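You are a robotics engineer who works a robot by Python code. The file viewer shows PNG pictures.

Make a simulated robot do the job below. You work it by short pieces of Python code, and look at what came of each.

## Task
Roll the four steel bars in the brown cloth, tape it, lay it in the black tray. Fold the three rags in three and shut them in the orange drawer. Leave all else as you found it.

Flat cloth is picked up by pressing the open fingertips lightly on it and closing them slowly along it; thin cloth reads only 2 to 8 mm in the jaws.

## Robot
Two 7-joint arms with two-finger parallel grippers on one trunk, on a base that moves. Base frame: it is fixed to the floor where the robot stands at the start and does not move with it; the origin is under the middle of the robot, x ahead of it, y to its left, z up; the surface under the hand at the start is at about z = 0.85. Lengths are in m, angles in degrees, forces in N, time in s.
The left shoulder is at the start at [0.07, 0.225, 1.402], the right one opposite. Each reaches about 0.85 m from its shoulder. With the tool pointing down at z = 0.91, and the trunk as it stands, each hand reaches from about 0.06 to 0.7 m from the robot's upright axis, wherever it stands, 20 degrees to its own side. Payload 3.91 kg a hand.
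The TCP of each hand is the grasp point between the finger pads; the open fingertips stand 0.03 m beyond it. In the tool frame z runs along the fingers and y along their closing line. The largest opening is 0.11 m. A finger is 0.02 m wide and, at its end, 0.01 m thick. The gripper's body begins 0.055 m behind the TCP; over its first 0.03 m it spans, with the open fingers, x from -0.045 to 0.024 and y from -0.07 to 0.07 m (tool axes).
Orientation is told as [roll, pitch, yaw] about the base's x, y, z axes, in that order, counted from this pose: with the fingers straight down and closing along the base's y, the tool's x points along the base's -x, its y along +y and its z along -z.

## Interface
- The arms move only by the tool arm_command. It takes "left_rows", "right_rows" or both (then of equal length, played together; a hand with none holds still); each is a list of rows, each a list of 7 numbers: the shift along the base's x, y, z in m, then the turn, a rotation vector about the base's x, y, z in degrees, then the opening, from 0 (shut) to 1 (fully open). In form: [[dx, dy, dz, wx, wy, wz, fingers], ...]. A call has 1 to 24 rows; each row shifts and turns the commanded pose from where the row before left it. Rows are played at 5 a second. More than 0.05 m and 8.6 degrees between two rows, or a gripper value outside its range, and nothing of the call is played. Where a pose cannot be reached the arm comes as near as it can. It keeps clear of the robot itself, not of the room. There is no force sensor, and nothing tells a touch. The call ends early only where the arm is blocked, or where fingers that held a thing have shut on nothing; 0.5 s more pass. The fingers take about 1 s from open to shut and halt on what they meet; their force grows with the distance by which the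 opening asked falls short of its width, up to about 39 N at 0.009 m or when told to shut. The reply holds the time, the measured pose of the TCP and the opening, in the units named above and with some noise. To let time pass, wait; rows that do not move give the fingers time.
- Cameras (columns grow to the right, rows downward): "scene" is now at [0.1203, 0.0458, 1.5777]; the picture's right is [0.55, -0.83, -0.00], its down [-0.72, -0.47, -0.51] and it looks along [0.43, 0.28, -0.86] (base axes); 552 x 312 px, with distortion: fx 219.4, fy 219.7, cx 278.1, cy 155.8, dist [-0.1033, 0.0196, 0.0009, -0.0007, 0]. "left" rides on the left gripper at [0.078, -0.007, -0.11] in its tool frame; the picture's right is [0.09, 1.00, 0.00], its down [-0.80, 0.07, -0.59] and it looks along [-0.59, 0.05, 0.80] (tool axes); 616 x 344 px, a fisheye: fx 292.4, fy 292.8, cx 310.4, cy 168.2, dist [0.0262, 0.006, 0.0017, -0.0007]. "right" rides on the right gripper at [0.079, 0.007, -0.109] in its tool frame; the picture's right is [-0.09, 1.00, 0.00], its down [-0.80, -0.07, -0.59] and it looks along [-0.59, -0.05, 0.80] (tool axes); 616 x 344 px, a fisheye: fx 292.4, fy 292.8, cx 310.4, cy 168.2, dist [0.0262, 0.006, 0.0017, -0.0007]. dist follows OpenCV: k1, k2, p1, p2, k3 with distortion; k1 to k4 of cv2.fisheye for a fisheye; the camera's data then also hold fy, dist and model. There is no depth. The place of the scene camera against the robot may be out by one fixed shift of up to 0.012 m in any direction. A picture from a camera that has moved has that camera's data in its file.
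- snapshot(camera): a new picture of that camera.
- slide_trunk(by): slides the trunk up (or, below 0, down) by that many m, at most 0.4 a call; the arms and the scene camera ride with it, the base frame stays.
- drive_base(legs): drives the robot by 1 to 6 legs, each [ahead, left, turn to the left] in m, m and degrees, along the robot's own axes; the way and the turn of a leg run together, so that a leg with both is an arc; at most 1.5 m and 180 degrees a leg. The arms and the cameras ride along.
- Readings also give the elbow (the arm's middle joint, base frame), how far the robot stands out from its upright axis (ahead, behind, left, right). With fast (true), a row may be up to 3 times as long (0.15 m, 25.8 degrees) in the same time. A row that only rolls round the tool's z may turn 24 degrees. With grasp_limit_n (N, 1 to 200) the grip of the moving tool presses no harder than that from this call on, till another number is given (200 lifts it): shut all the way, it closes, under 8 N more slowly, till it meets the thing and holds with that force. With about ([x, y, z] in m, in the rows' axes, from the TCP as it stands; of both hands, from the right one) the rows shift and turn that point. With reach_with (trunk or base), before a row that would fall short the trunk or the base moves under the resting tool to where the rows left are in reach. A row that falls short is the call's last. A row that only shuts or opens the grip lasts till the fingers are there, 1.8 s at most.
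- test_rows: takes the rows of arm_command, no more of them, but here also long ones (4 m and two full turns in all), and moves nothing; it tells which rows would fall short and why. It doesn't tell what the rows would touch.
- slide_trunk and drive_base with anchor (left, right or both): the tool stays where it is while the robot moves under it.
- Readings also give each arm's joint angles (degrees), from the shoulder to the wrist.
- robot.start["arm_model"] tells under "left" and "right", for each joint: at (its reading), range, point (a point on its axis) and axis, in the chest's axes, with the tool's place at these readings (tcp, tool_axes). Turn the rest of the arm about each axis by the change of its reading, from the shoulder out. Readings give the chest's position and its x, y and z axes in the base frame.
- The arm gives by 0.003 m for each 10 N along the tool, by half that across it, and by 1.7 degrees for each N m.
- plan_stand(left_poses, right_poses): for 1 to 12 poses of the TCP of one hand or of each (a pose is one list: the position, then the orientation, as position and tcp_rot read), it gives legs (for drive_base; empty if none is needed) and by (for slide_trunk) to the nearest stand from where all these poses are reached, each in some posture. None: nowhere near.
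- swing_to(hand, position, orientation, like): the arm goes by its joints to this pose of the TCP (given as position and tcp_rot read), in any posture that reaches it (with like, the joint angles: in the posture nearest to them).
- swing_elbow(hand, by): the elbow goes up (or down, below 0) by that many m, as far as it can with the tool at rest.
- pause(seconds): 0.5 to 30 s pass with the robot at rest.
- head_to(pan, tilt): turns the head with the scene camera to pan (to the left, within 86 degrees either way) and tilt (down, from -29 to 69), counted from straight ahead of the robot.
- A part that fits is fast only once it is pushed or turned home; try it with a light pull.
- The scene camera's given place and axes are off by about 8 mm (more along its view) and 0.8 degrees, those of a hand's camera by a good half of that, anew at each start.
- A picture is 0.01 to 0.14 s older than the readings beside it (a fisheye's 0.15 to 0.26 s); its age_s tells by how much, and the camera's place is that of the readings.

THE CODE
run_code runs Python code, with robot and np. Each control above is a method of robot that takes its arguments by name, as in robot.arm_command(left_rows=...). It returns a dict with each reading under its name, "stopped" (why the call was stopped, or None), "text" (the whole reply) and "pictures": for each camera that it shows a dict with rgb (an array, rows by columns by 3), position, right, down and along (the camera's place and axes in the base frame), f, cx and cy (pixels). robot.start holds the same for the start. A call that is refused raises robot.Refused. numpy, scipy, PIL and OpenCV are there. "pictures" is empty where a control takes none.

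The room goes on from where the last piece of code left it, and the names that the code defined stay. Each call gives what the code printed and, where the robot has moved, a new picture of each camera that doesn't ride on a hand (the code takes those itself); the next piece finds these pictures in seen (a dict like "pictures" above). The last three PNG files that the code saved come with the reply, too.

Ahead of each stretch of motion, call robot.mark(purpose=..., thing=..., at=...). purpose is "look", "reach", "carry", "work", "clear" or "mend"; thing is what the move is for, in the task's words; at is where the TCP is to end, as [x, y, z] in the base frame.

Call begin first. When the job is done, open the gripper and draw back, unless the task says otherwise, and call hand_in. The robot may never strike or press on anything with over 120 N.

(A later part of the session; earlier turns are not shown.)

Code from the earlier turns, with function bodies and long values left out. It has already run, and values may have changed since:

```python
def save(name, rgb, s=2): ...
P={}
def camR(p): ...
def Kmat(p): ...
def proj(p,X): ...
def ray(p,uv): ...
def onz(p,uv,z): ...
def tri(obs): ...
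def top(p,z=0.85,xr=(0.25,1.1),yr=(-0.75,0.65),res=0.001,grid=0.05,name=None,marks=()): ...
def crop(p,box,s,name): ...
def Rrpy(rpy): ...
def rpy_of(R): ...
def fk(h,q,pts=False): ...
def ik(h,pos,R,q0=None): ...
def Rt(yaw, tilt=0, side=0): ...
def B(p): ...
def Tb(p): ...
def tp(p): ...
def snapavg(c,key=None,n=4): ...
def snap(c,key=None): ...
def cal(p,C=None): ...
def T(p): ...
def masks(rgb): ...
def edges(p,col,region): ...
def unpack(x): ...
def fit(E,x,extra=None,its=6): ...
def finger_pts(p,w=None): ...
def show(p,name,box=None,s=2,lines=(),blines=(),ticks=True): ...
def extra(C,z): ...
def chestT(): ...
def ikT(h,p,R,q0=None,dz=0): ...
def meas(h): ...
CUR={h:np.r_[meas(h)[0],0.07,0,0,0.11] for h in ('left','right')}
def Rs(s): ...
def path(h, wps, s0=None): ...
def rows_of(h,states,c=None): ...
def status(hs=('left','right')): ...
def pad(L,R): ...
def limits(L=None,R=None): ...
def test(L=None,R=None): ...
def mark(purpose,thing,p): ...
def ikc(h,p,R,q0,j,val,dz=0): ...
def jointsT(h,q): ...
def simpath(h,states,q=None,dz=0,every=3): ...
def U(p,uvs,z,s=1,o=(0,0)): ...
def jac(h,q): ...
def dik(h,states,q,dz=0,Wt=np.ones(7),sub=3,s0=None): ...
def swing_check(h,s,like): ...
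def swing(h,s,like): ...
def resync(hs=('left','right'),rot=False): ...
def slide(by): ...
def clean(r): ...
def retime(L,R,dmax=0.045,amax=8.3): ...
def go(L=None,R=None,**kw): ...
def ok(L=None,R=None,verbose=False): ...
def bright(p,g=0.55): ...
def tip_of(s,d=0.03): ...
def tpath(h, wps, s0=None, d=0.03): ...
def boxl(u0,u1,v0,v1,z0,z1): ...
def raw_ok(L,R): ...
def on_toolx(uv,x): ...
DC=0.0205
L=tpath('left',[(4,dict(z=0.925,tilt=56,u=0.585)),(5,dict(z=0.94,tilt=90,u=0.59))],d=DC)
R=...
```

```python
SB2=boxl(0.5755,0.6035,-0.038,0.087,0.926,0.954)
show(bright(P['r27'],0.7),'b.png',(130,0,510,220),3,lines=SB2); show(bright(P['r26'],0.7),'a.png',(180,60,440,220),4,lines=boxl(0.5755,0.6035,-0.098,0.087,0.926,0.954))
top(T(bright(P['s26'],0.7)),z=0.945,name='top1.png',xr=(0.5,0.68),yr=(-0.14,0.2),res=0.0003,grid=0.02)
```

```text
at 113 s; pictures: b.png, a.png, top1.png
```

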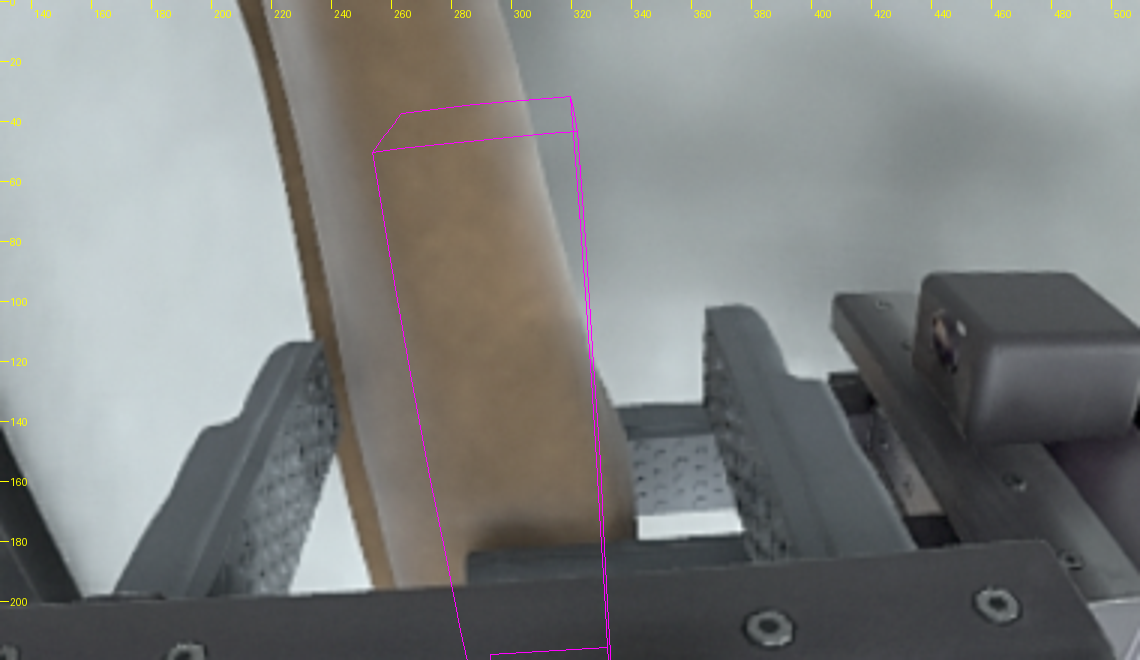

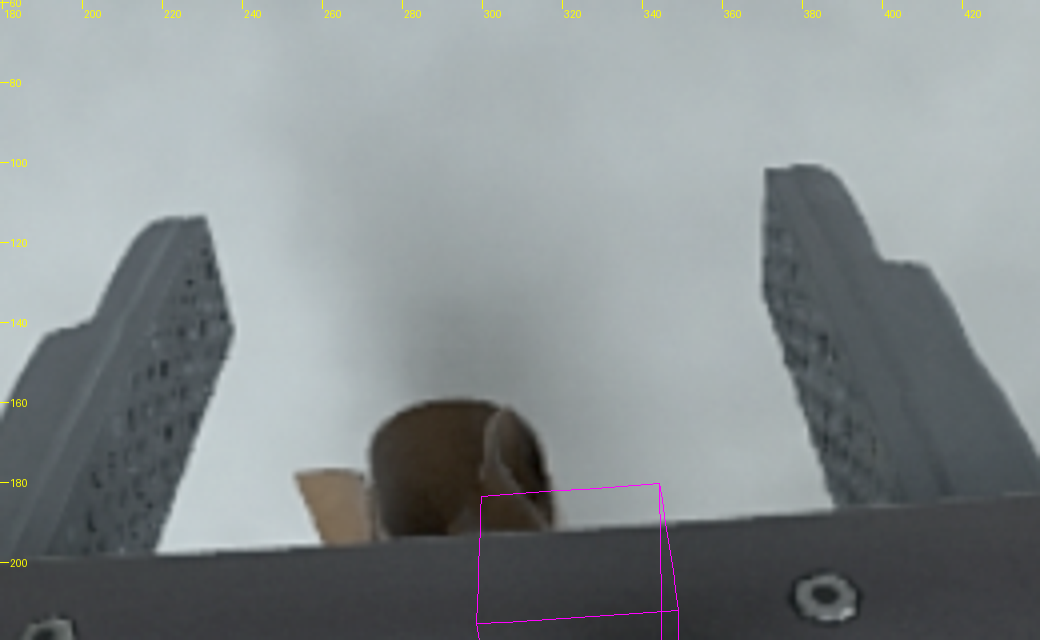

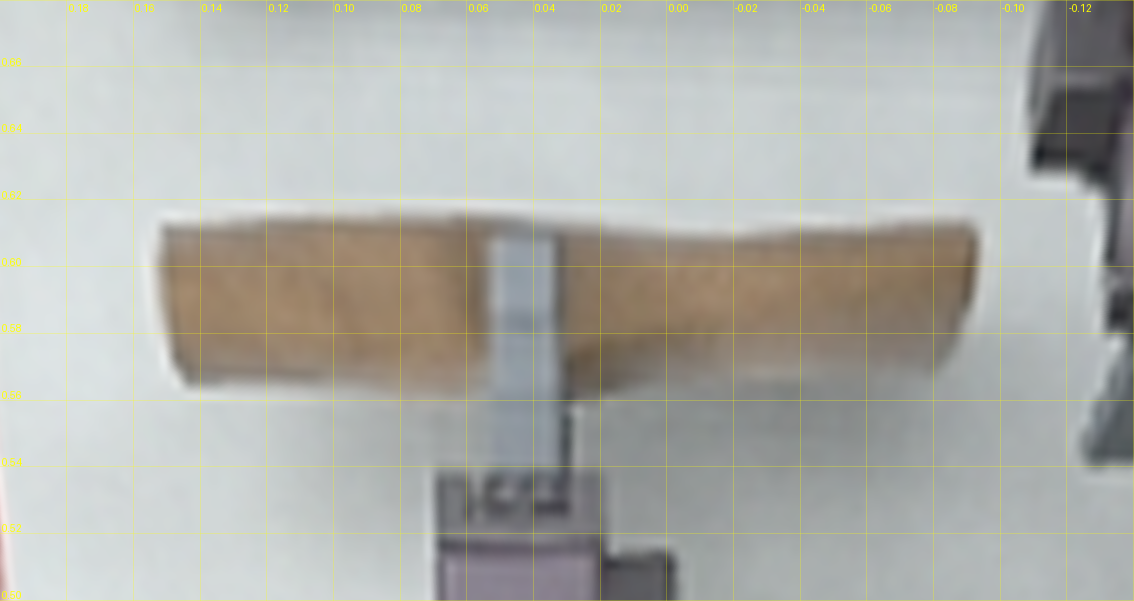

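```python
mark("work","the roll",[0.5905,0.0155,0.96])
go(None,path('right',[(2,dict(v=0.0155,u=0.5905,w=0.055)),(2,dict(w=0.04)),(1,dict(w=0.0)),(2,{})]),grasp_limit_n=200)
status(['left'])
snap('right','r28'); show(bright(P['r28'],0.7),'b.png',(130,0,510,220),3,lines=SB2)
snap('left','l28'); show(bright(P['l28'],0.7),'a.png',(130,0,510,220),3,lines=SB2)
```

```text
right pos [0.5923 0.0152 0.9608] err mm [ 1.8 -0.3  0.8] deg [-0.4 -0.7 -0.3] w 0.0307 q [16.4, -6.2, -32.0, 89.2, 10.1, -106.1, -66.9] elbow [ 0.29 -0.17  1.07]
t 115.9 chest [0.121 0.017 1.35 ] stopped None
left pos [0.5671 0.0438 0.9387] err mm [-2.4  1.8 -1.3] deg [0.3 0.3 0.3] w 0.0307 q [7.5, 13.6, -78.7, 80.2, 76.0, -5.1, -67.1] elbow [0.23 0.29 1.06]
t 115.9 chest [0.121 0.017 1.35 ] stopped None
at 116 s; pictures: scene, b.png, a.png
```

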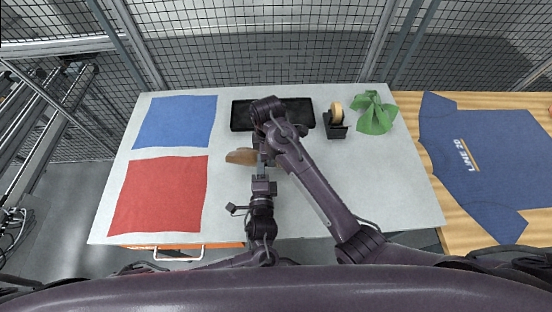

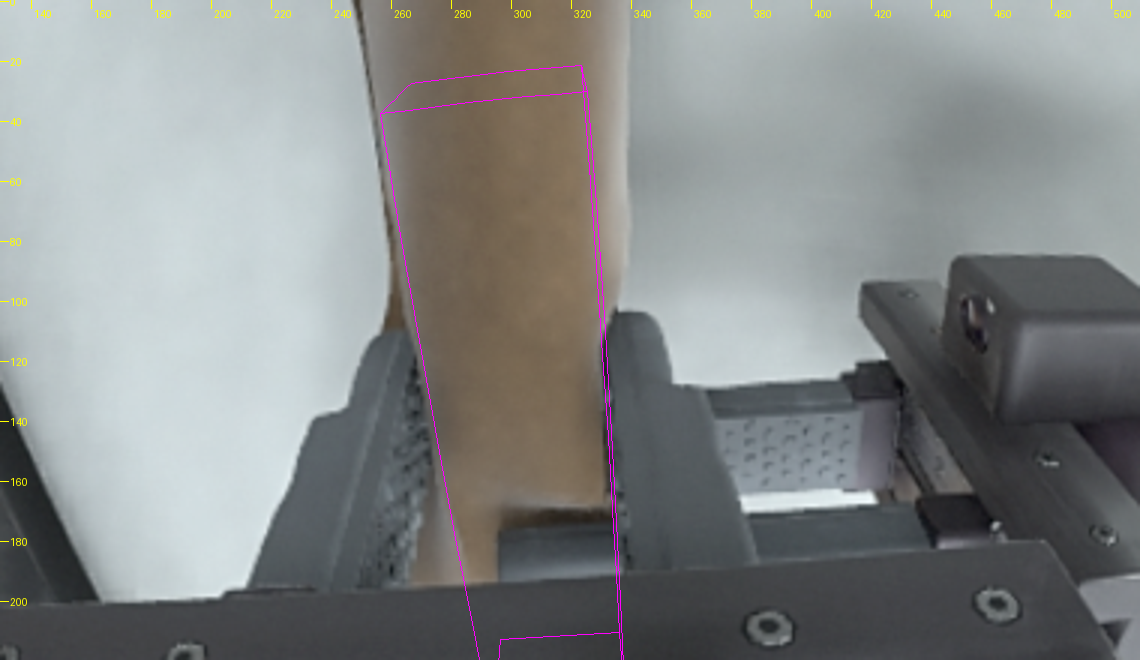

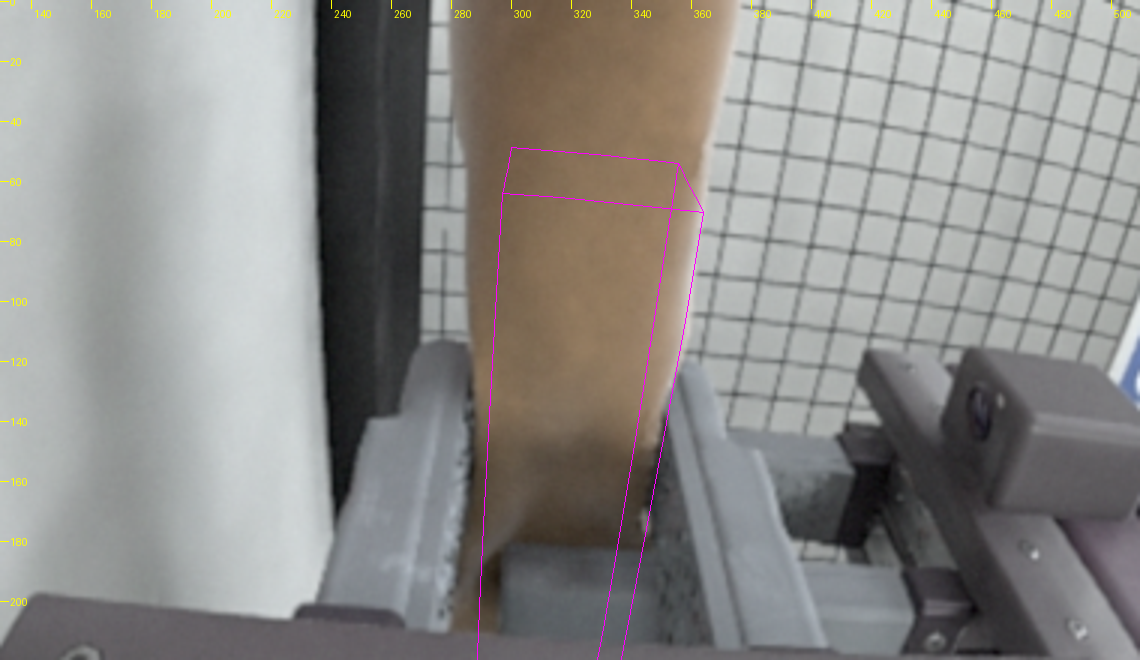

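```python
L=tpath('left',[(2,dict(u=0.555,v=0.052)),(3,dict(u=0.54,v=0.14,tilt=78,z=0.945,w=0.07)),(4,dict(u=0.56,v=0.185,tilt=48,z=0.955)),(6,dict(u=0.59,v=0.185,z=0.96,tilt=3,w=0.085))],np.r_[CUR['left'][:6],0.056],d=DC)
R=tpath('right',[(3,{}),(12,dict(tilt=90,z=0.941))],d=DC)
print(ok(L,R))
mark("clear","the roll",L[-1])
go(path('left',[(1,dict(w=0.056))]),quiet=True)
mark("work","the roll: turn the hem to the top",R[-1])
go(L,R)
snap('right','r29'); show(bright(P['r29'],0.7),'b.png',(130,0,510,220),3,lines=SB2)
snap('left','l29'); show(bright(P['l29'],0.7),'a.png',(130,0,510,220),3,lines=SB2)
show(bright(snapavg('scene','s29',3),0.7),'c.png',(200,110,340,250),7)
```

```text
True
left pos [0.5885 0.1844 0.9819] err mm [-0.4 -0.6  1.4] deg [ 0.   0.1 -0. ] w 0.0847 q [6.3, -7.8, 0.2, 105.5, -23.2, -110.2, -67.9] elbow [0.24 0.2  1.06]
right pos [0.5695 0.0161 0.94  ] err mm [-0.5  0.6 -1. ] deg [-0.1  0.4  0.1] w 0.0303 q [67.0, -3.6, -138.5, 85.4, -40.0, -109.4, 88.3] elbow [ 0.46 -0.18  1.22]
t 124.1 chest [0.121 0.017 1.35 ] stopped None
at 124 s; pictures: scene, b.png, a.png, c.png
```

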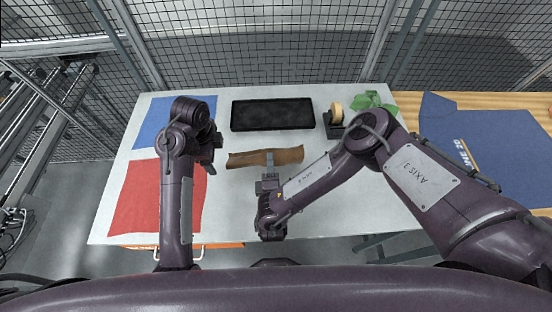

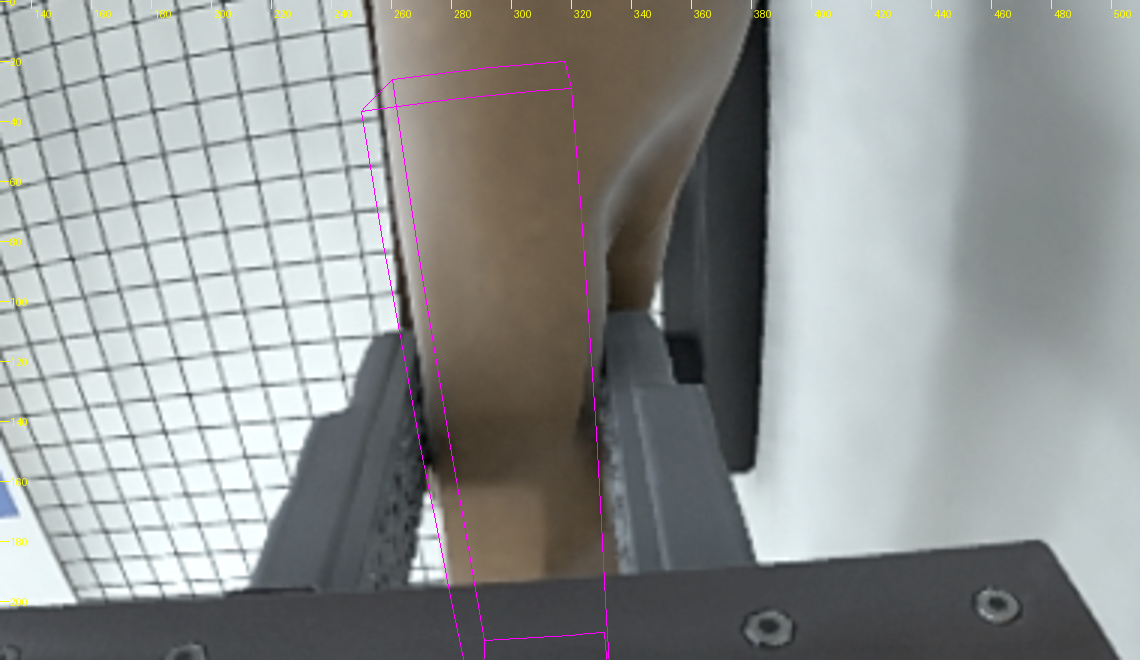

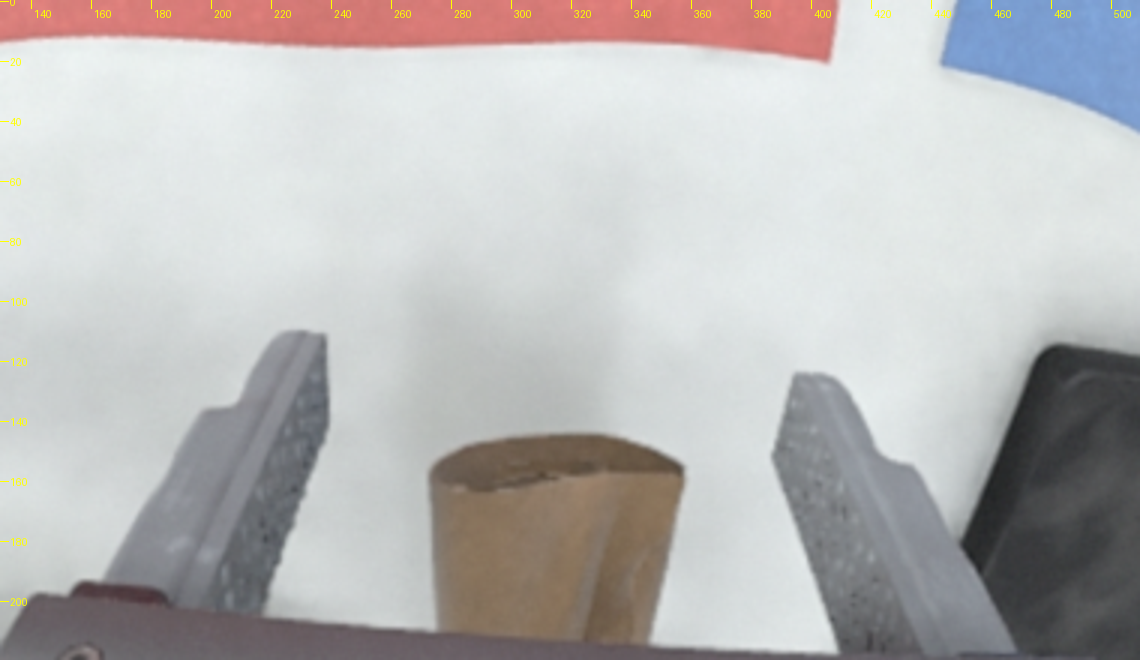

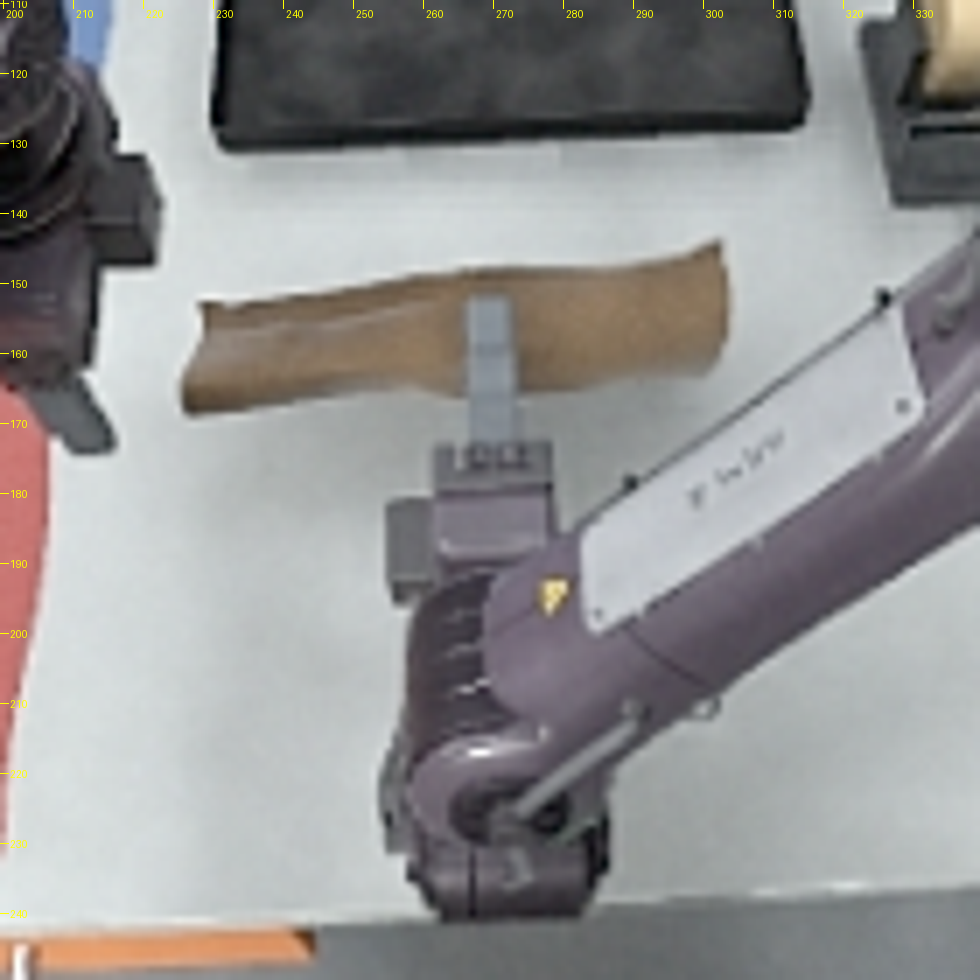

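```python
show(bright(P['l29'],0.7),'c.png',(260,135,370,220),10)
L=tpath('left',[(4,dict(u=0.591,v=0.07,z=0.96,tilt=2,w=0.082)),(3,dict(u=0.59,v=0.043,z=0.9385,tilt=0,w=0.072))],d=DC)
mark("reach","the roll",L[-1])
go(L)
snapavg('left','l30',3); show(bright(P['l30'],0.7),'a.png',(200,0,440,220),5,lines=SB2)
snapavg('right','r30',2); show(bright(P['r30'],0.7),'b.png',(130,0,510,220),3,lines=SB2)
```

```text
left pos [0.5899 0.0433 0.9597] err mm [-0.1  0.3  0.7] deg [0.1 0.  0.1] w 0.0718 q [12.7, -8.3, -22.5, 92.1, -9.8, -107.0, -56.9] elbow [0.27 0.19 1.06]
t 126.2 chest [0.122 0.017 1.35 ] stopped None
at 126 s; pictures: scene, c.png, a.png, b.png
```

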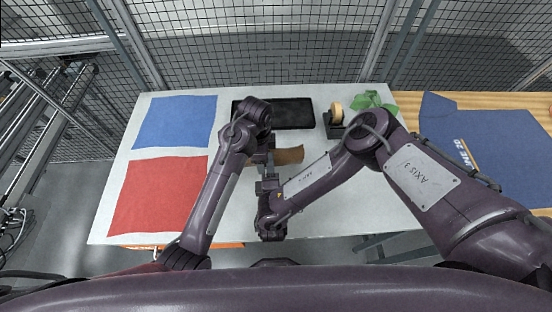

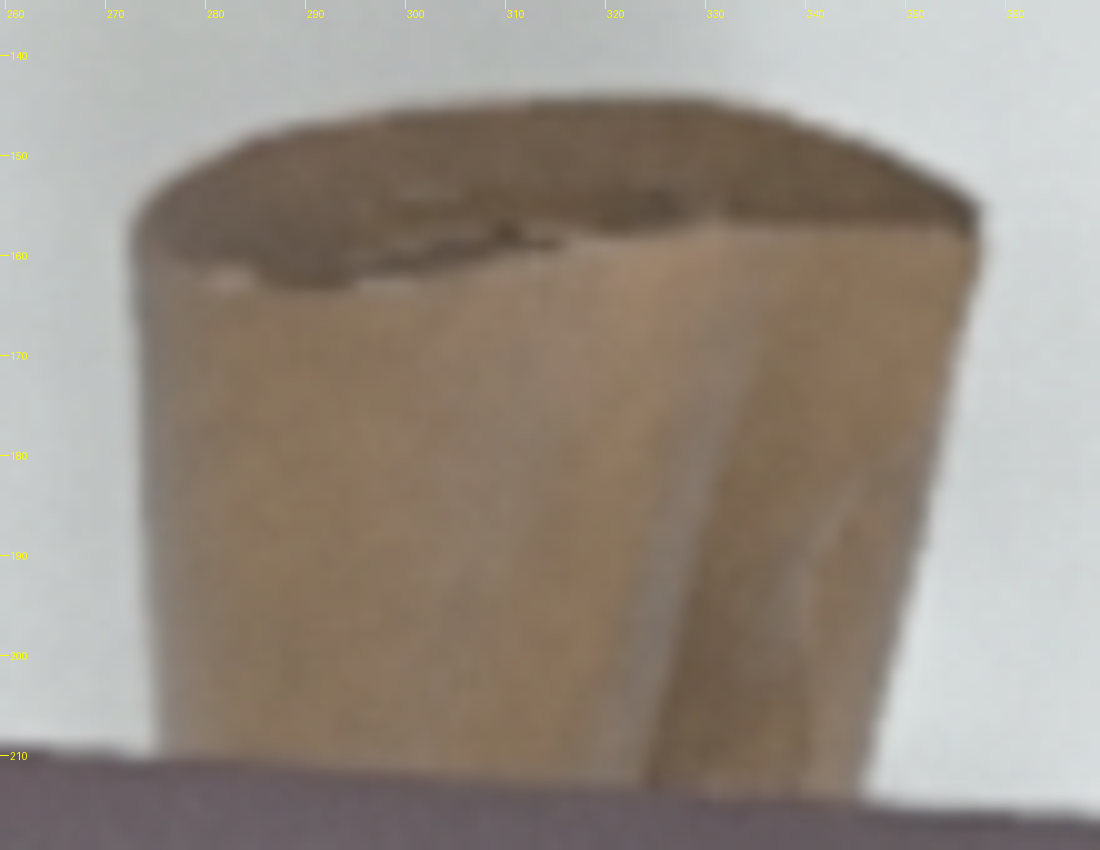

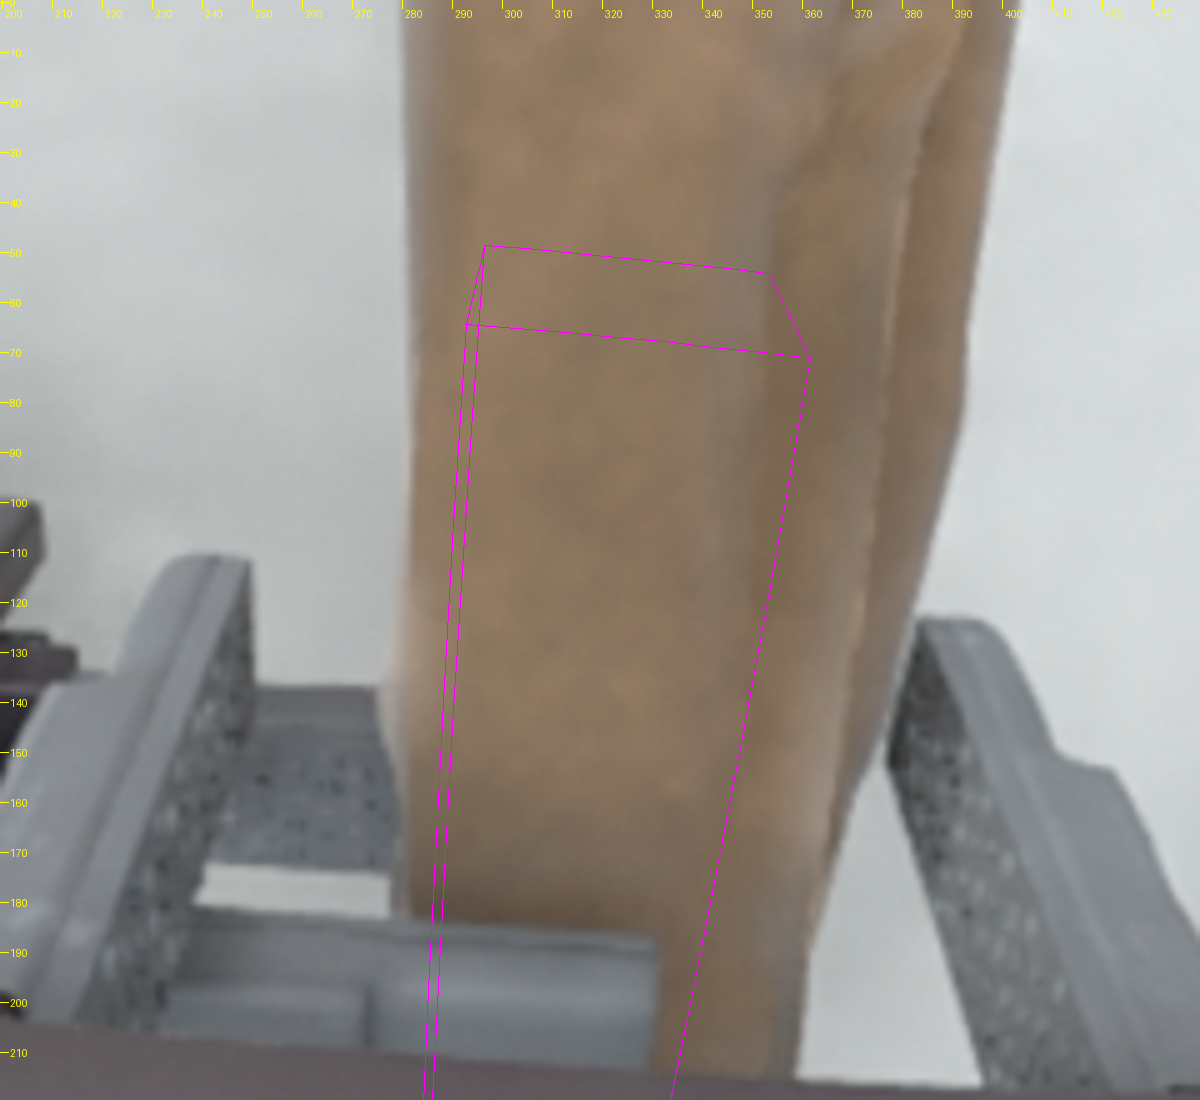

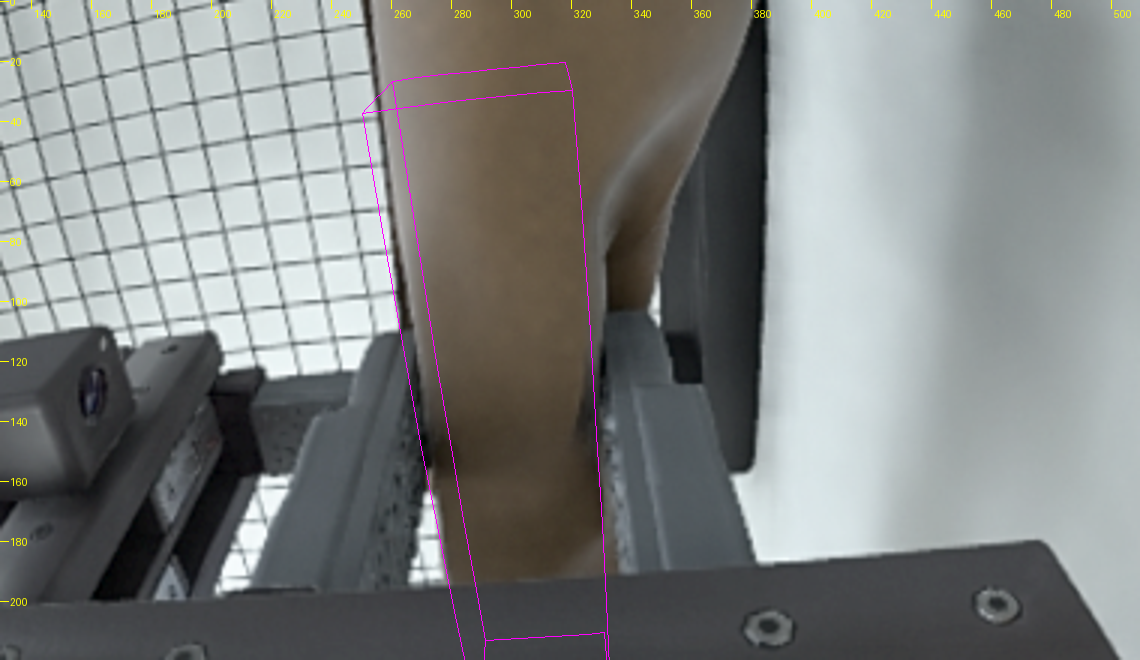

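```python
mark("work","the roll",CUR['left'])
go(path('left',[(2,dict(v=0.0415,w=0.056)),(2,dict(w=0.04)),(1,dict(w=0.0)),(2,{})]))
status(['right'])
s0=np.r_[CUR['right'][:6],0.056]
for nm,w in {'a':[(2,dict(u=0.553,v=0.005)),(3,dict(u=0.54,v=-0.08,tilt=80,z=0.95)),(4,dict(u=0.56,v=-0.17,tilt=58,z=0.97)),(4,dict(u=0.62,v=-0.22,z=0.985,tilt=40,w=0.04))],
             'b':[(2,dict(u=0.553,v=0.005,tilt=85)),(3,dict(u=0.545,v=-0.05,tilt=62,z=0.97)),(4,dict(u=0.57,v=-0.15,tilt=45,z=0.98)),(3,dict(u=0.62,v=-0.22,z=0.985,tilt=40,w=0.04))]}.items():
    print(nm,ok(None,tpath('right',w,s0,d=DC)))
snapavg('left','l31',2); show(bright(P['l31'],0.7),'a.png',(200,0,440,220),5,lines=SB2)
show(bright(P['r23'],0.6),'b.png',(0,0,170,100),9)
```

```text
left pos [0.5926 0.0419 0.9606] err mm [2.6 0.4 1.6] deg [-0.1 -0.3  0.5] w 0.0437 q [13.1, -8.5, -22.5, 91.8, -9.6, -106.7, -56.6] elbow [0.27 0.19 1.07]
t 128.7 chest [0.122 0.017 1.35 ] stopped None
right pos [0.5656 0.0166 0.9394] err mm [-4.4  1.1 -1.6] deg [-0.1  0.5  0.3] w 0.0303 q [66.8, -3.5, -138.4, 85.9, -40.0, -110.0, 88.0] elbow [ 0.45 -0.18  1.22]
t 128.7 chest [0.122 0.017 1.35 ] stopped None
a right hand would fall short: row 9, 10, 11, 12, 13 (row 9: joint 3 at its end (1 is at the shoulder); short by 0.015 m and 4.0 degrees; another posture of the arm reaches
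b True
at 130 s; pictures: scene, a.png, b.png
```

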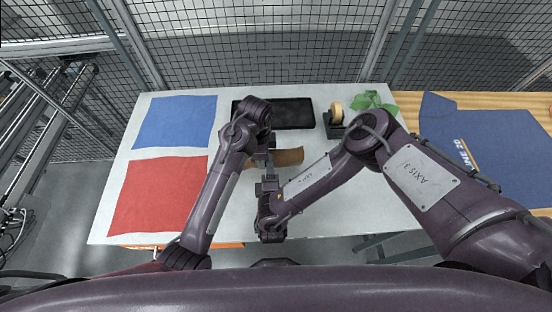

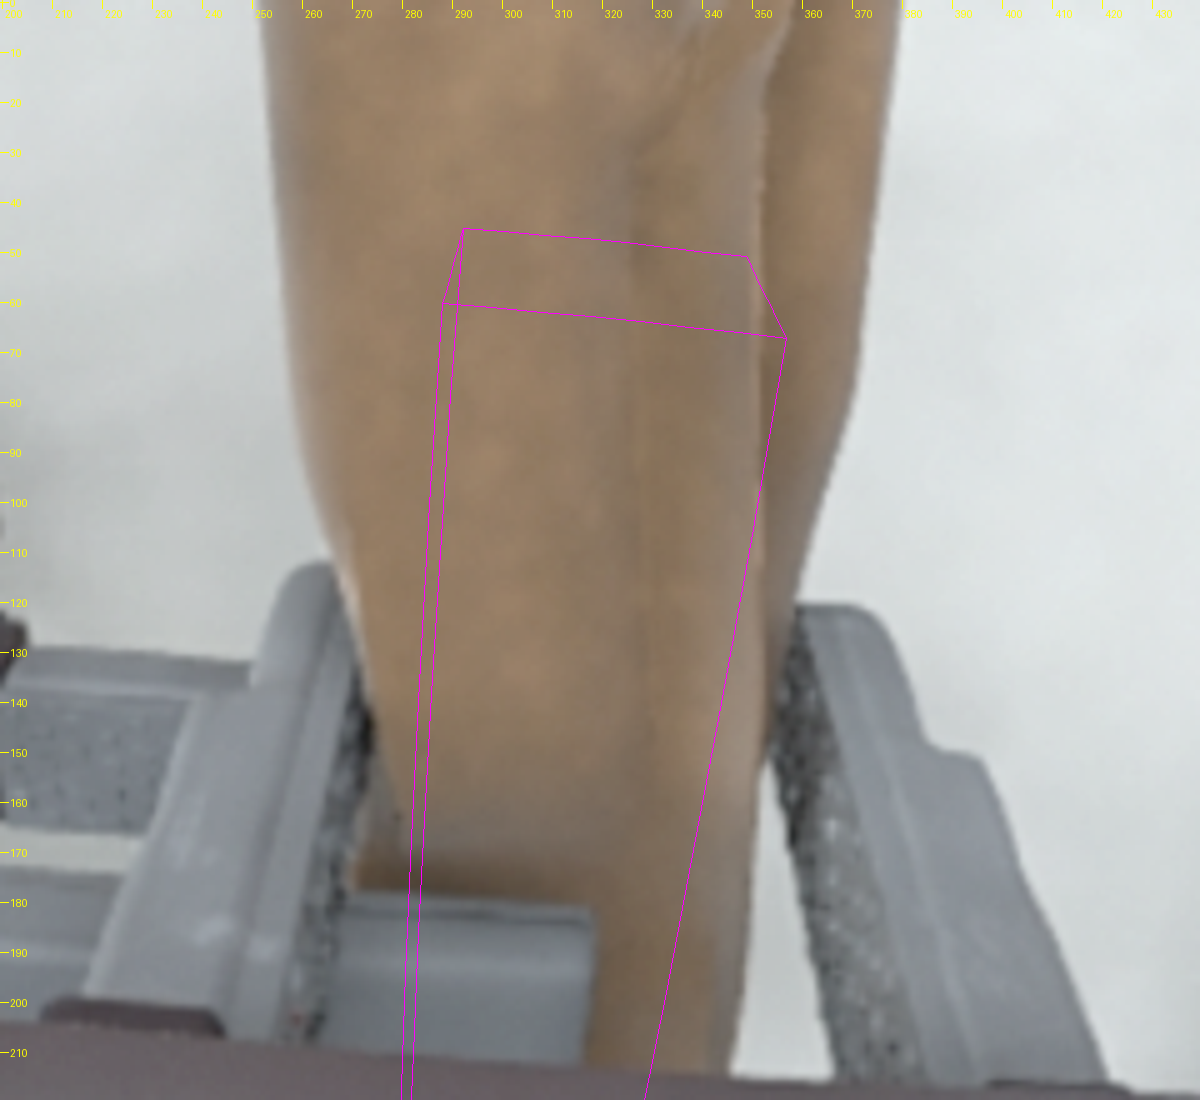

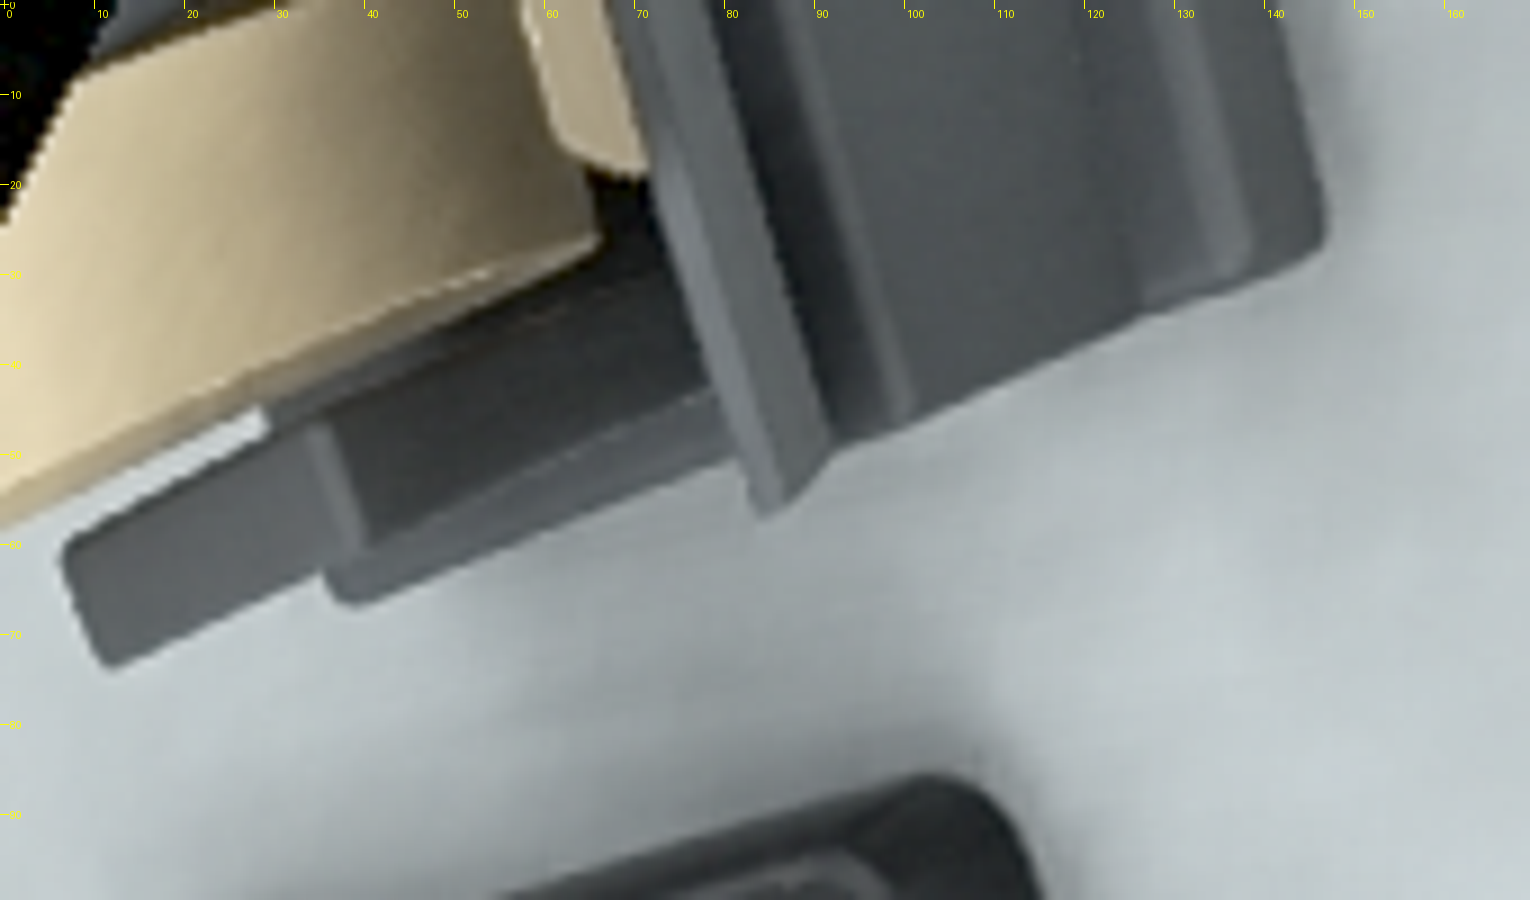

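```python
mark("clear","the roll",[0.6,-0.22,1.0])
go(None,path('right',[(1,dict(w=0.056))]),quiet=True)
R=tpath('right',[(2,dict(u=0.551,v=0.005,tilt=85)),(3,dict(u=0.54,v=-0.05,tilt=62,z=0.97)),(4,dict(u=0.57,v=-0.15,tilt=45,z=0.98)),(3,dict(u=0.63,v=-0.225,z=0.985,tilt=36,w=0.04))],d=DC)
L=path('left',[(2,{}),(4,dict(z=0.895,u=0.585)),(2,dict(z=0.8862))])
mark("carry","the roll",L[-1])
go(L,R)
snapavg('left','l32',2); show(bright(P['l32'],0.7),'a.png',(200,0,440,220),5)
snapavg('right','r32',2); show(bright(P['r32'],0.7),'b.png')
show(bright(snapavg('scene','s32',3),0.7),'c.png',(200,110,340,250),7)
```

```text
['stopped in row 1 (left hand): the held thing left the tool; the commanded pose is now the measured one']
left pos [0.5894 0.0415 0.9591] err mm [-0.6  0.   0.1] deg [ 0.  -0.1  0.1] w 0.0166 q [12.6, -8.4, -22.7, 92.1, -9.8, -106.8, -56.7] elbow [0.27 0.19 1.06]
right pos [0.5696 0.0158 0.9391] err mm [-0.4  0.3 -1.9] deg [-0.3  0.9  0.3] w 0.057 q [67.3, -3.4, -138.5, 85.8, -40.2, -109.0, 88.1] elbow [ 0.46 -0.18  1.22]
t 131.9 chest [0.122 0.017 1.35 ] stopped stopped in row 1 (left hand): the held thing left the tool; the commanded pose is now the measured one
Traceback (most recent call last):
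  File "code68", line 3, in <module>
    go(None,path('right',[(1,dict(w=0.056))]),quiet=True)
    ~~^^^^^^^^^^^^^^^^^^^^^^^^^^^^^^^^^^^^^^^^^^^^^^^^^^^
  File "code31", line 14, in go
    return _go(L,R,**kw)
  File "code26", line 20, in go
    status(); raise RuntimeError('stopped: %s'%r['stopped'])
              ^^^^^^^^^^^^^^^^^^^^^^^^^^^^^^^^^^^^^^^^^^^^^^
RuntimeError: stopped: stopped in row 1 (left hand): the held thing left the tool; the commanded pose is now the measured one
at 132 s; pictures: scene
```

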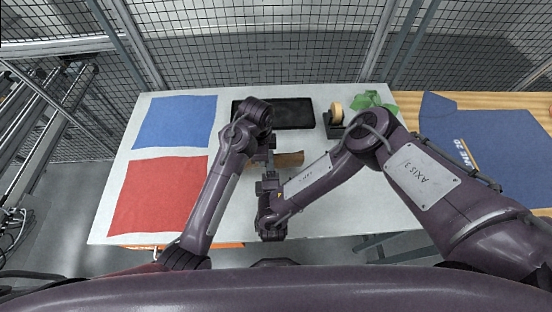

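```python
snapavg('left','l32',2); show(bright(P['l32'],0.7),'a.png',(150,0,470,220),4)
snapavg('right','r32',2); show(bright(P['r32'],0.7),'b.png',(130,0,510,220),3,lines=SB2)
show(bright(snapavg('scene','s32',3),0.7),'c.png',(200,110,340,250),7)
```

```text
at 132 s; pictures: a.png, b.png, c.png
```

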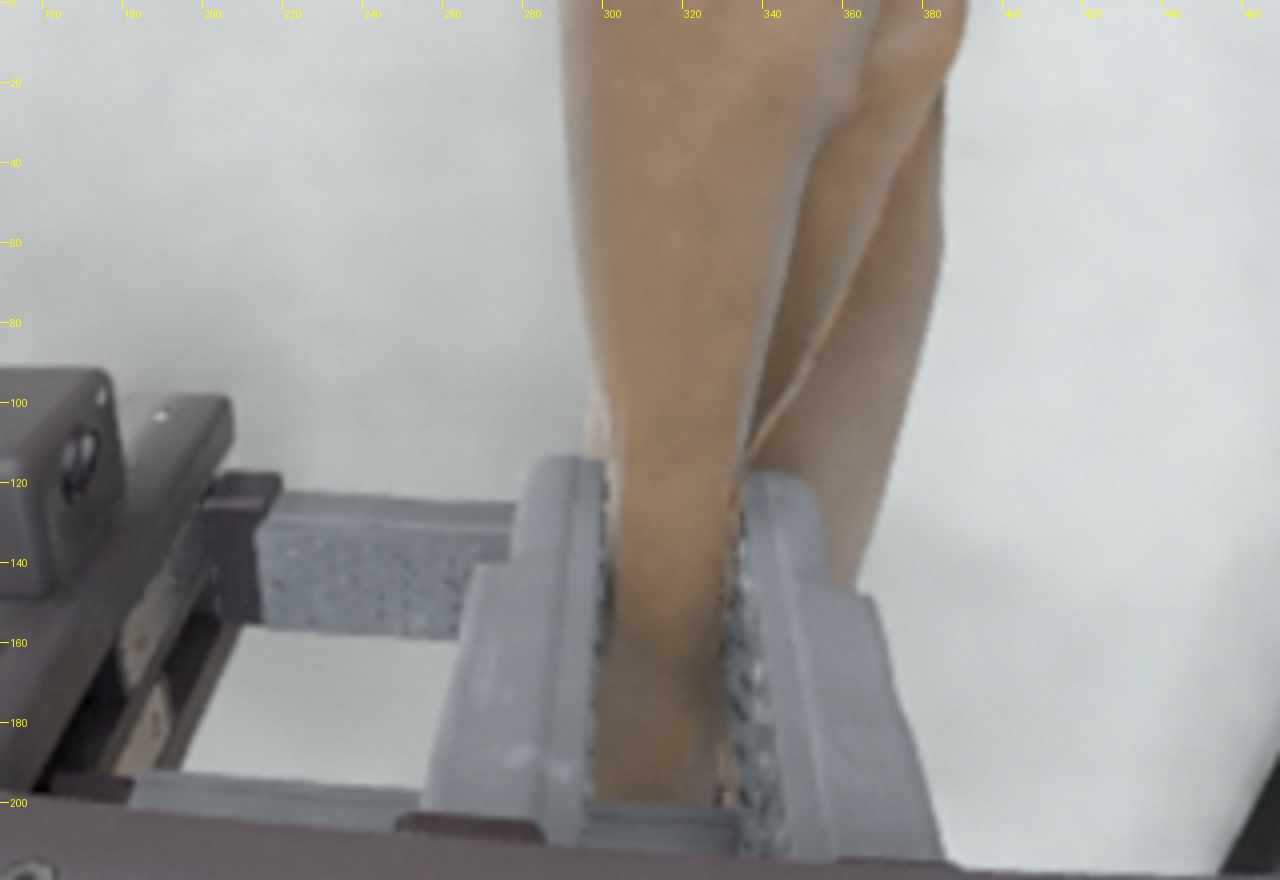

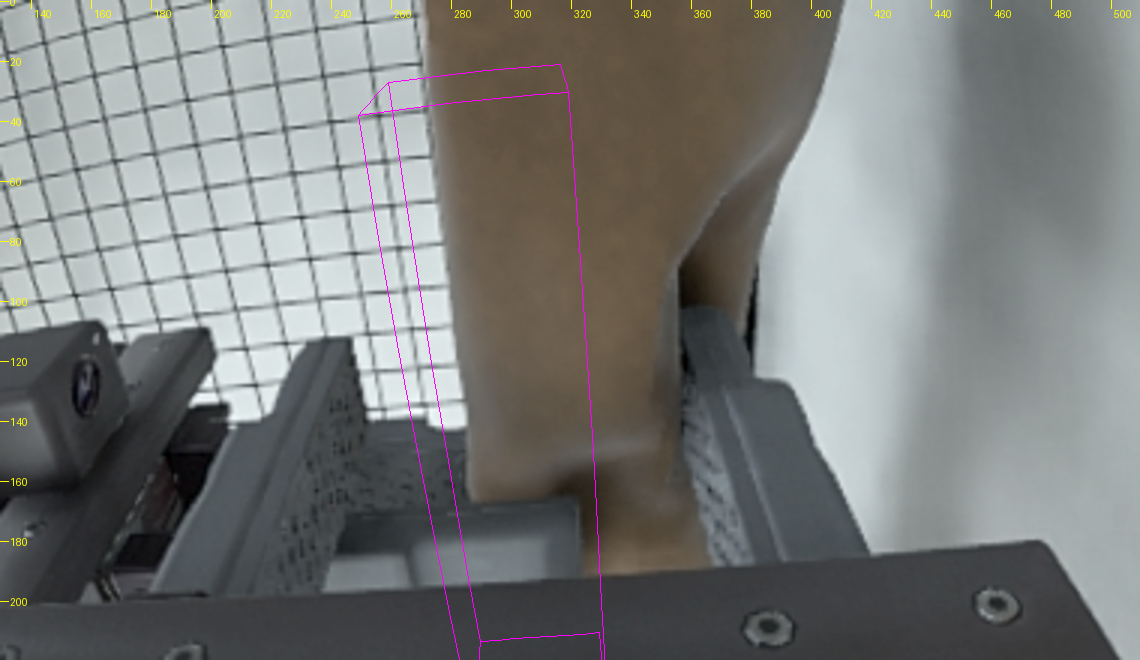

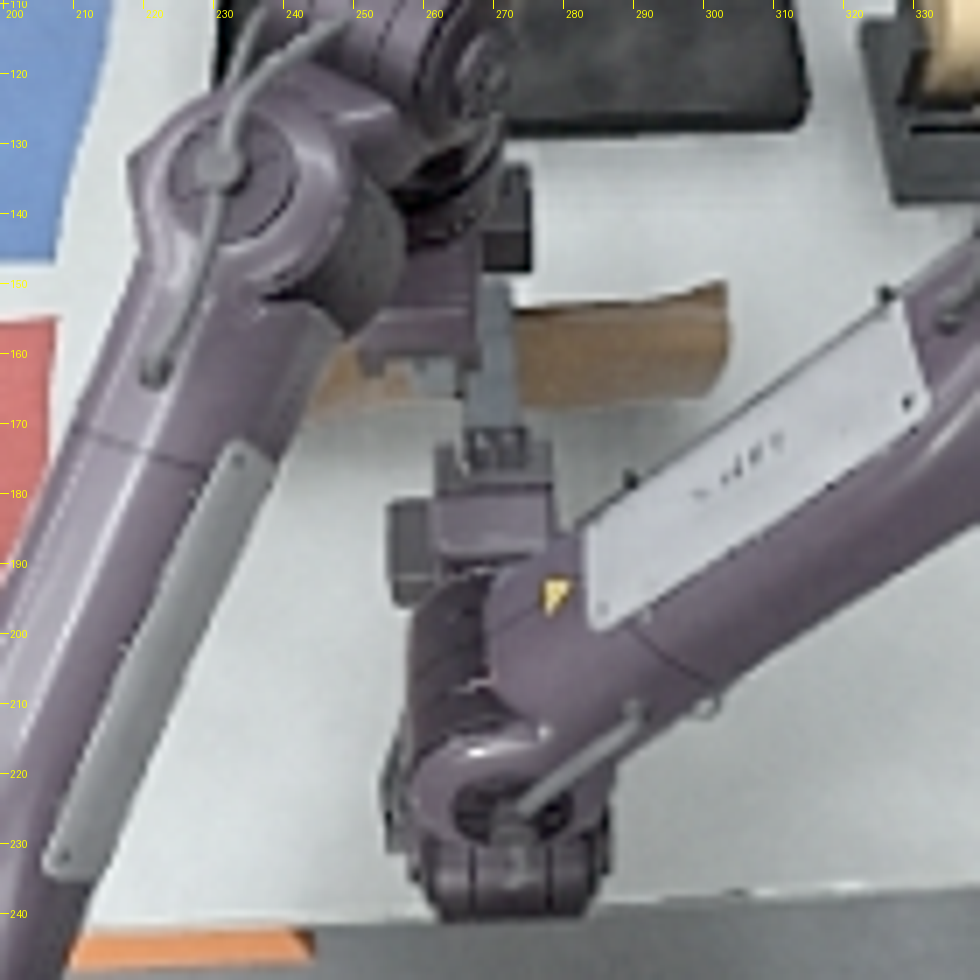

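```python
resync(); CUR['left'][6]=0.0; CUR['right'][6]=0.056
def about(h,off,wps,s0=None):
    # path of a point fixed to the tool (off, tool axes)
    s=(CUR[h] if s0 is None else s0).copy(); s[:3]+=Rs(s)@off
    a=path(h,wps,s)
    for x in a: x[:3]-=Rs(x)@off
    return a
off=np.array([0,0.0285,0.03]); s=CUR['right']; print(s[:3]+Rs(s)@off)
R=about('right',off,[(2,dict(dz=-0.012,tilt=87)),(4,dict(z=0.8655,tilt=80,du=-0.002))])
dz=0.8655-(s[:3]+Rs(s)@off)[2]
L=path('left',[(2,dict(dz=-0.012)),(4,dict(dz=dz+0.012))])
print(R[-1],L[-1],ok(L,R))
mark("mend","the roll",L[-1])
go(L,R)
snapavg('left','l33',2); show(bright(P['l33'],0.7),'a.png',(150,0,470,220),4)
snapavg('right','r33',2); show(bright(P['r33'],0.7),'b.png',(130,0,510,220),3)
show(bright(snapavg('scene','s33',3),0.7),'c.png',(200,110,340,250),7)
```

```text
[0.59957262 0.01575574 0.9106    ]
[ 0.57297736  0.01575574  0.89877647 90.         80.          0.          0.056     ] [  0.58939044   0.04154069   0.914      -90.          -0.           0.           0.        ] True
left pos [0.5897 0.0419 0.9149] err mm [0.3 0.4 0.9] deg [-0.1 -0.1  0.1] w 0.0166 q [11.7, -7.0, -23.2, 86.7, -10.1, -99.9, -56.1] elbow [0.26 0.2  1.06]
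right pos [0.5734 0.0156 0.8983] err mm [ 0.4 -0.2 -0.5] deg [-0.5  0.4  0.3] w 0.0573 q [66.8, -4.8, -140.0, 82.9, -39.7, -97.6, 88.9] elbow [ 0.45 -0.17  1.22]
t 133.7 chest [0.121 0.017 1.35 ] stopped None
at 134 s; pictures: scene, a.png, b.png, c.png
```

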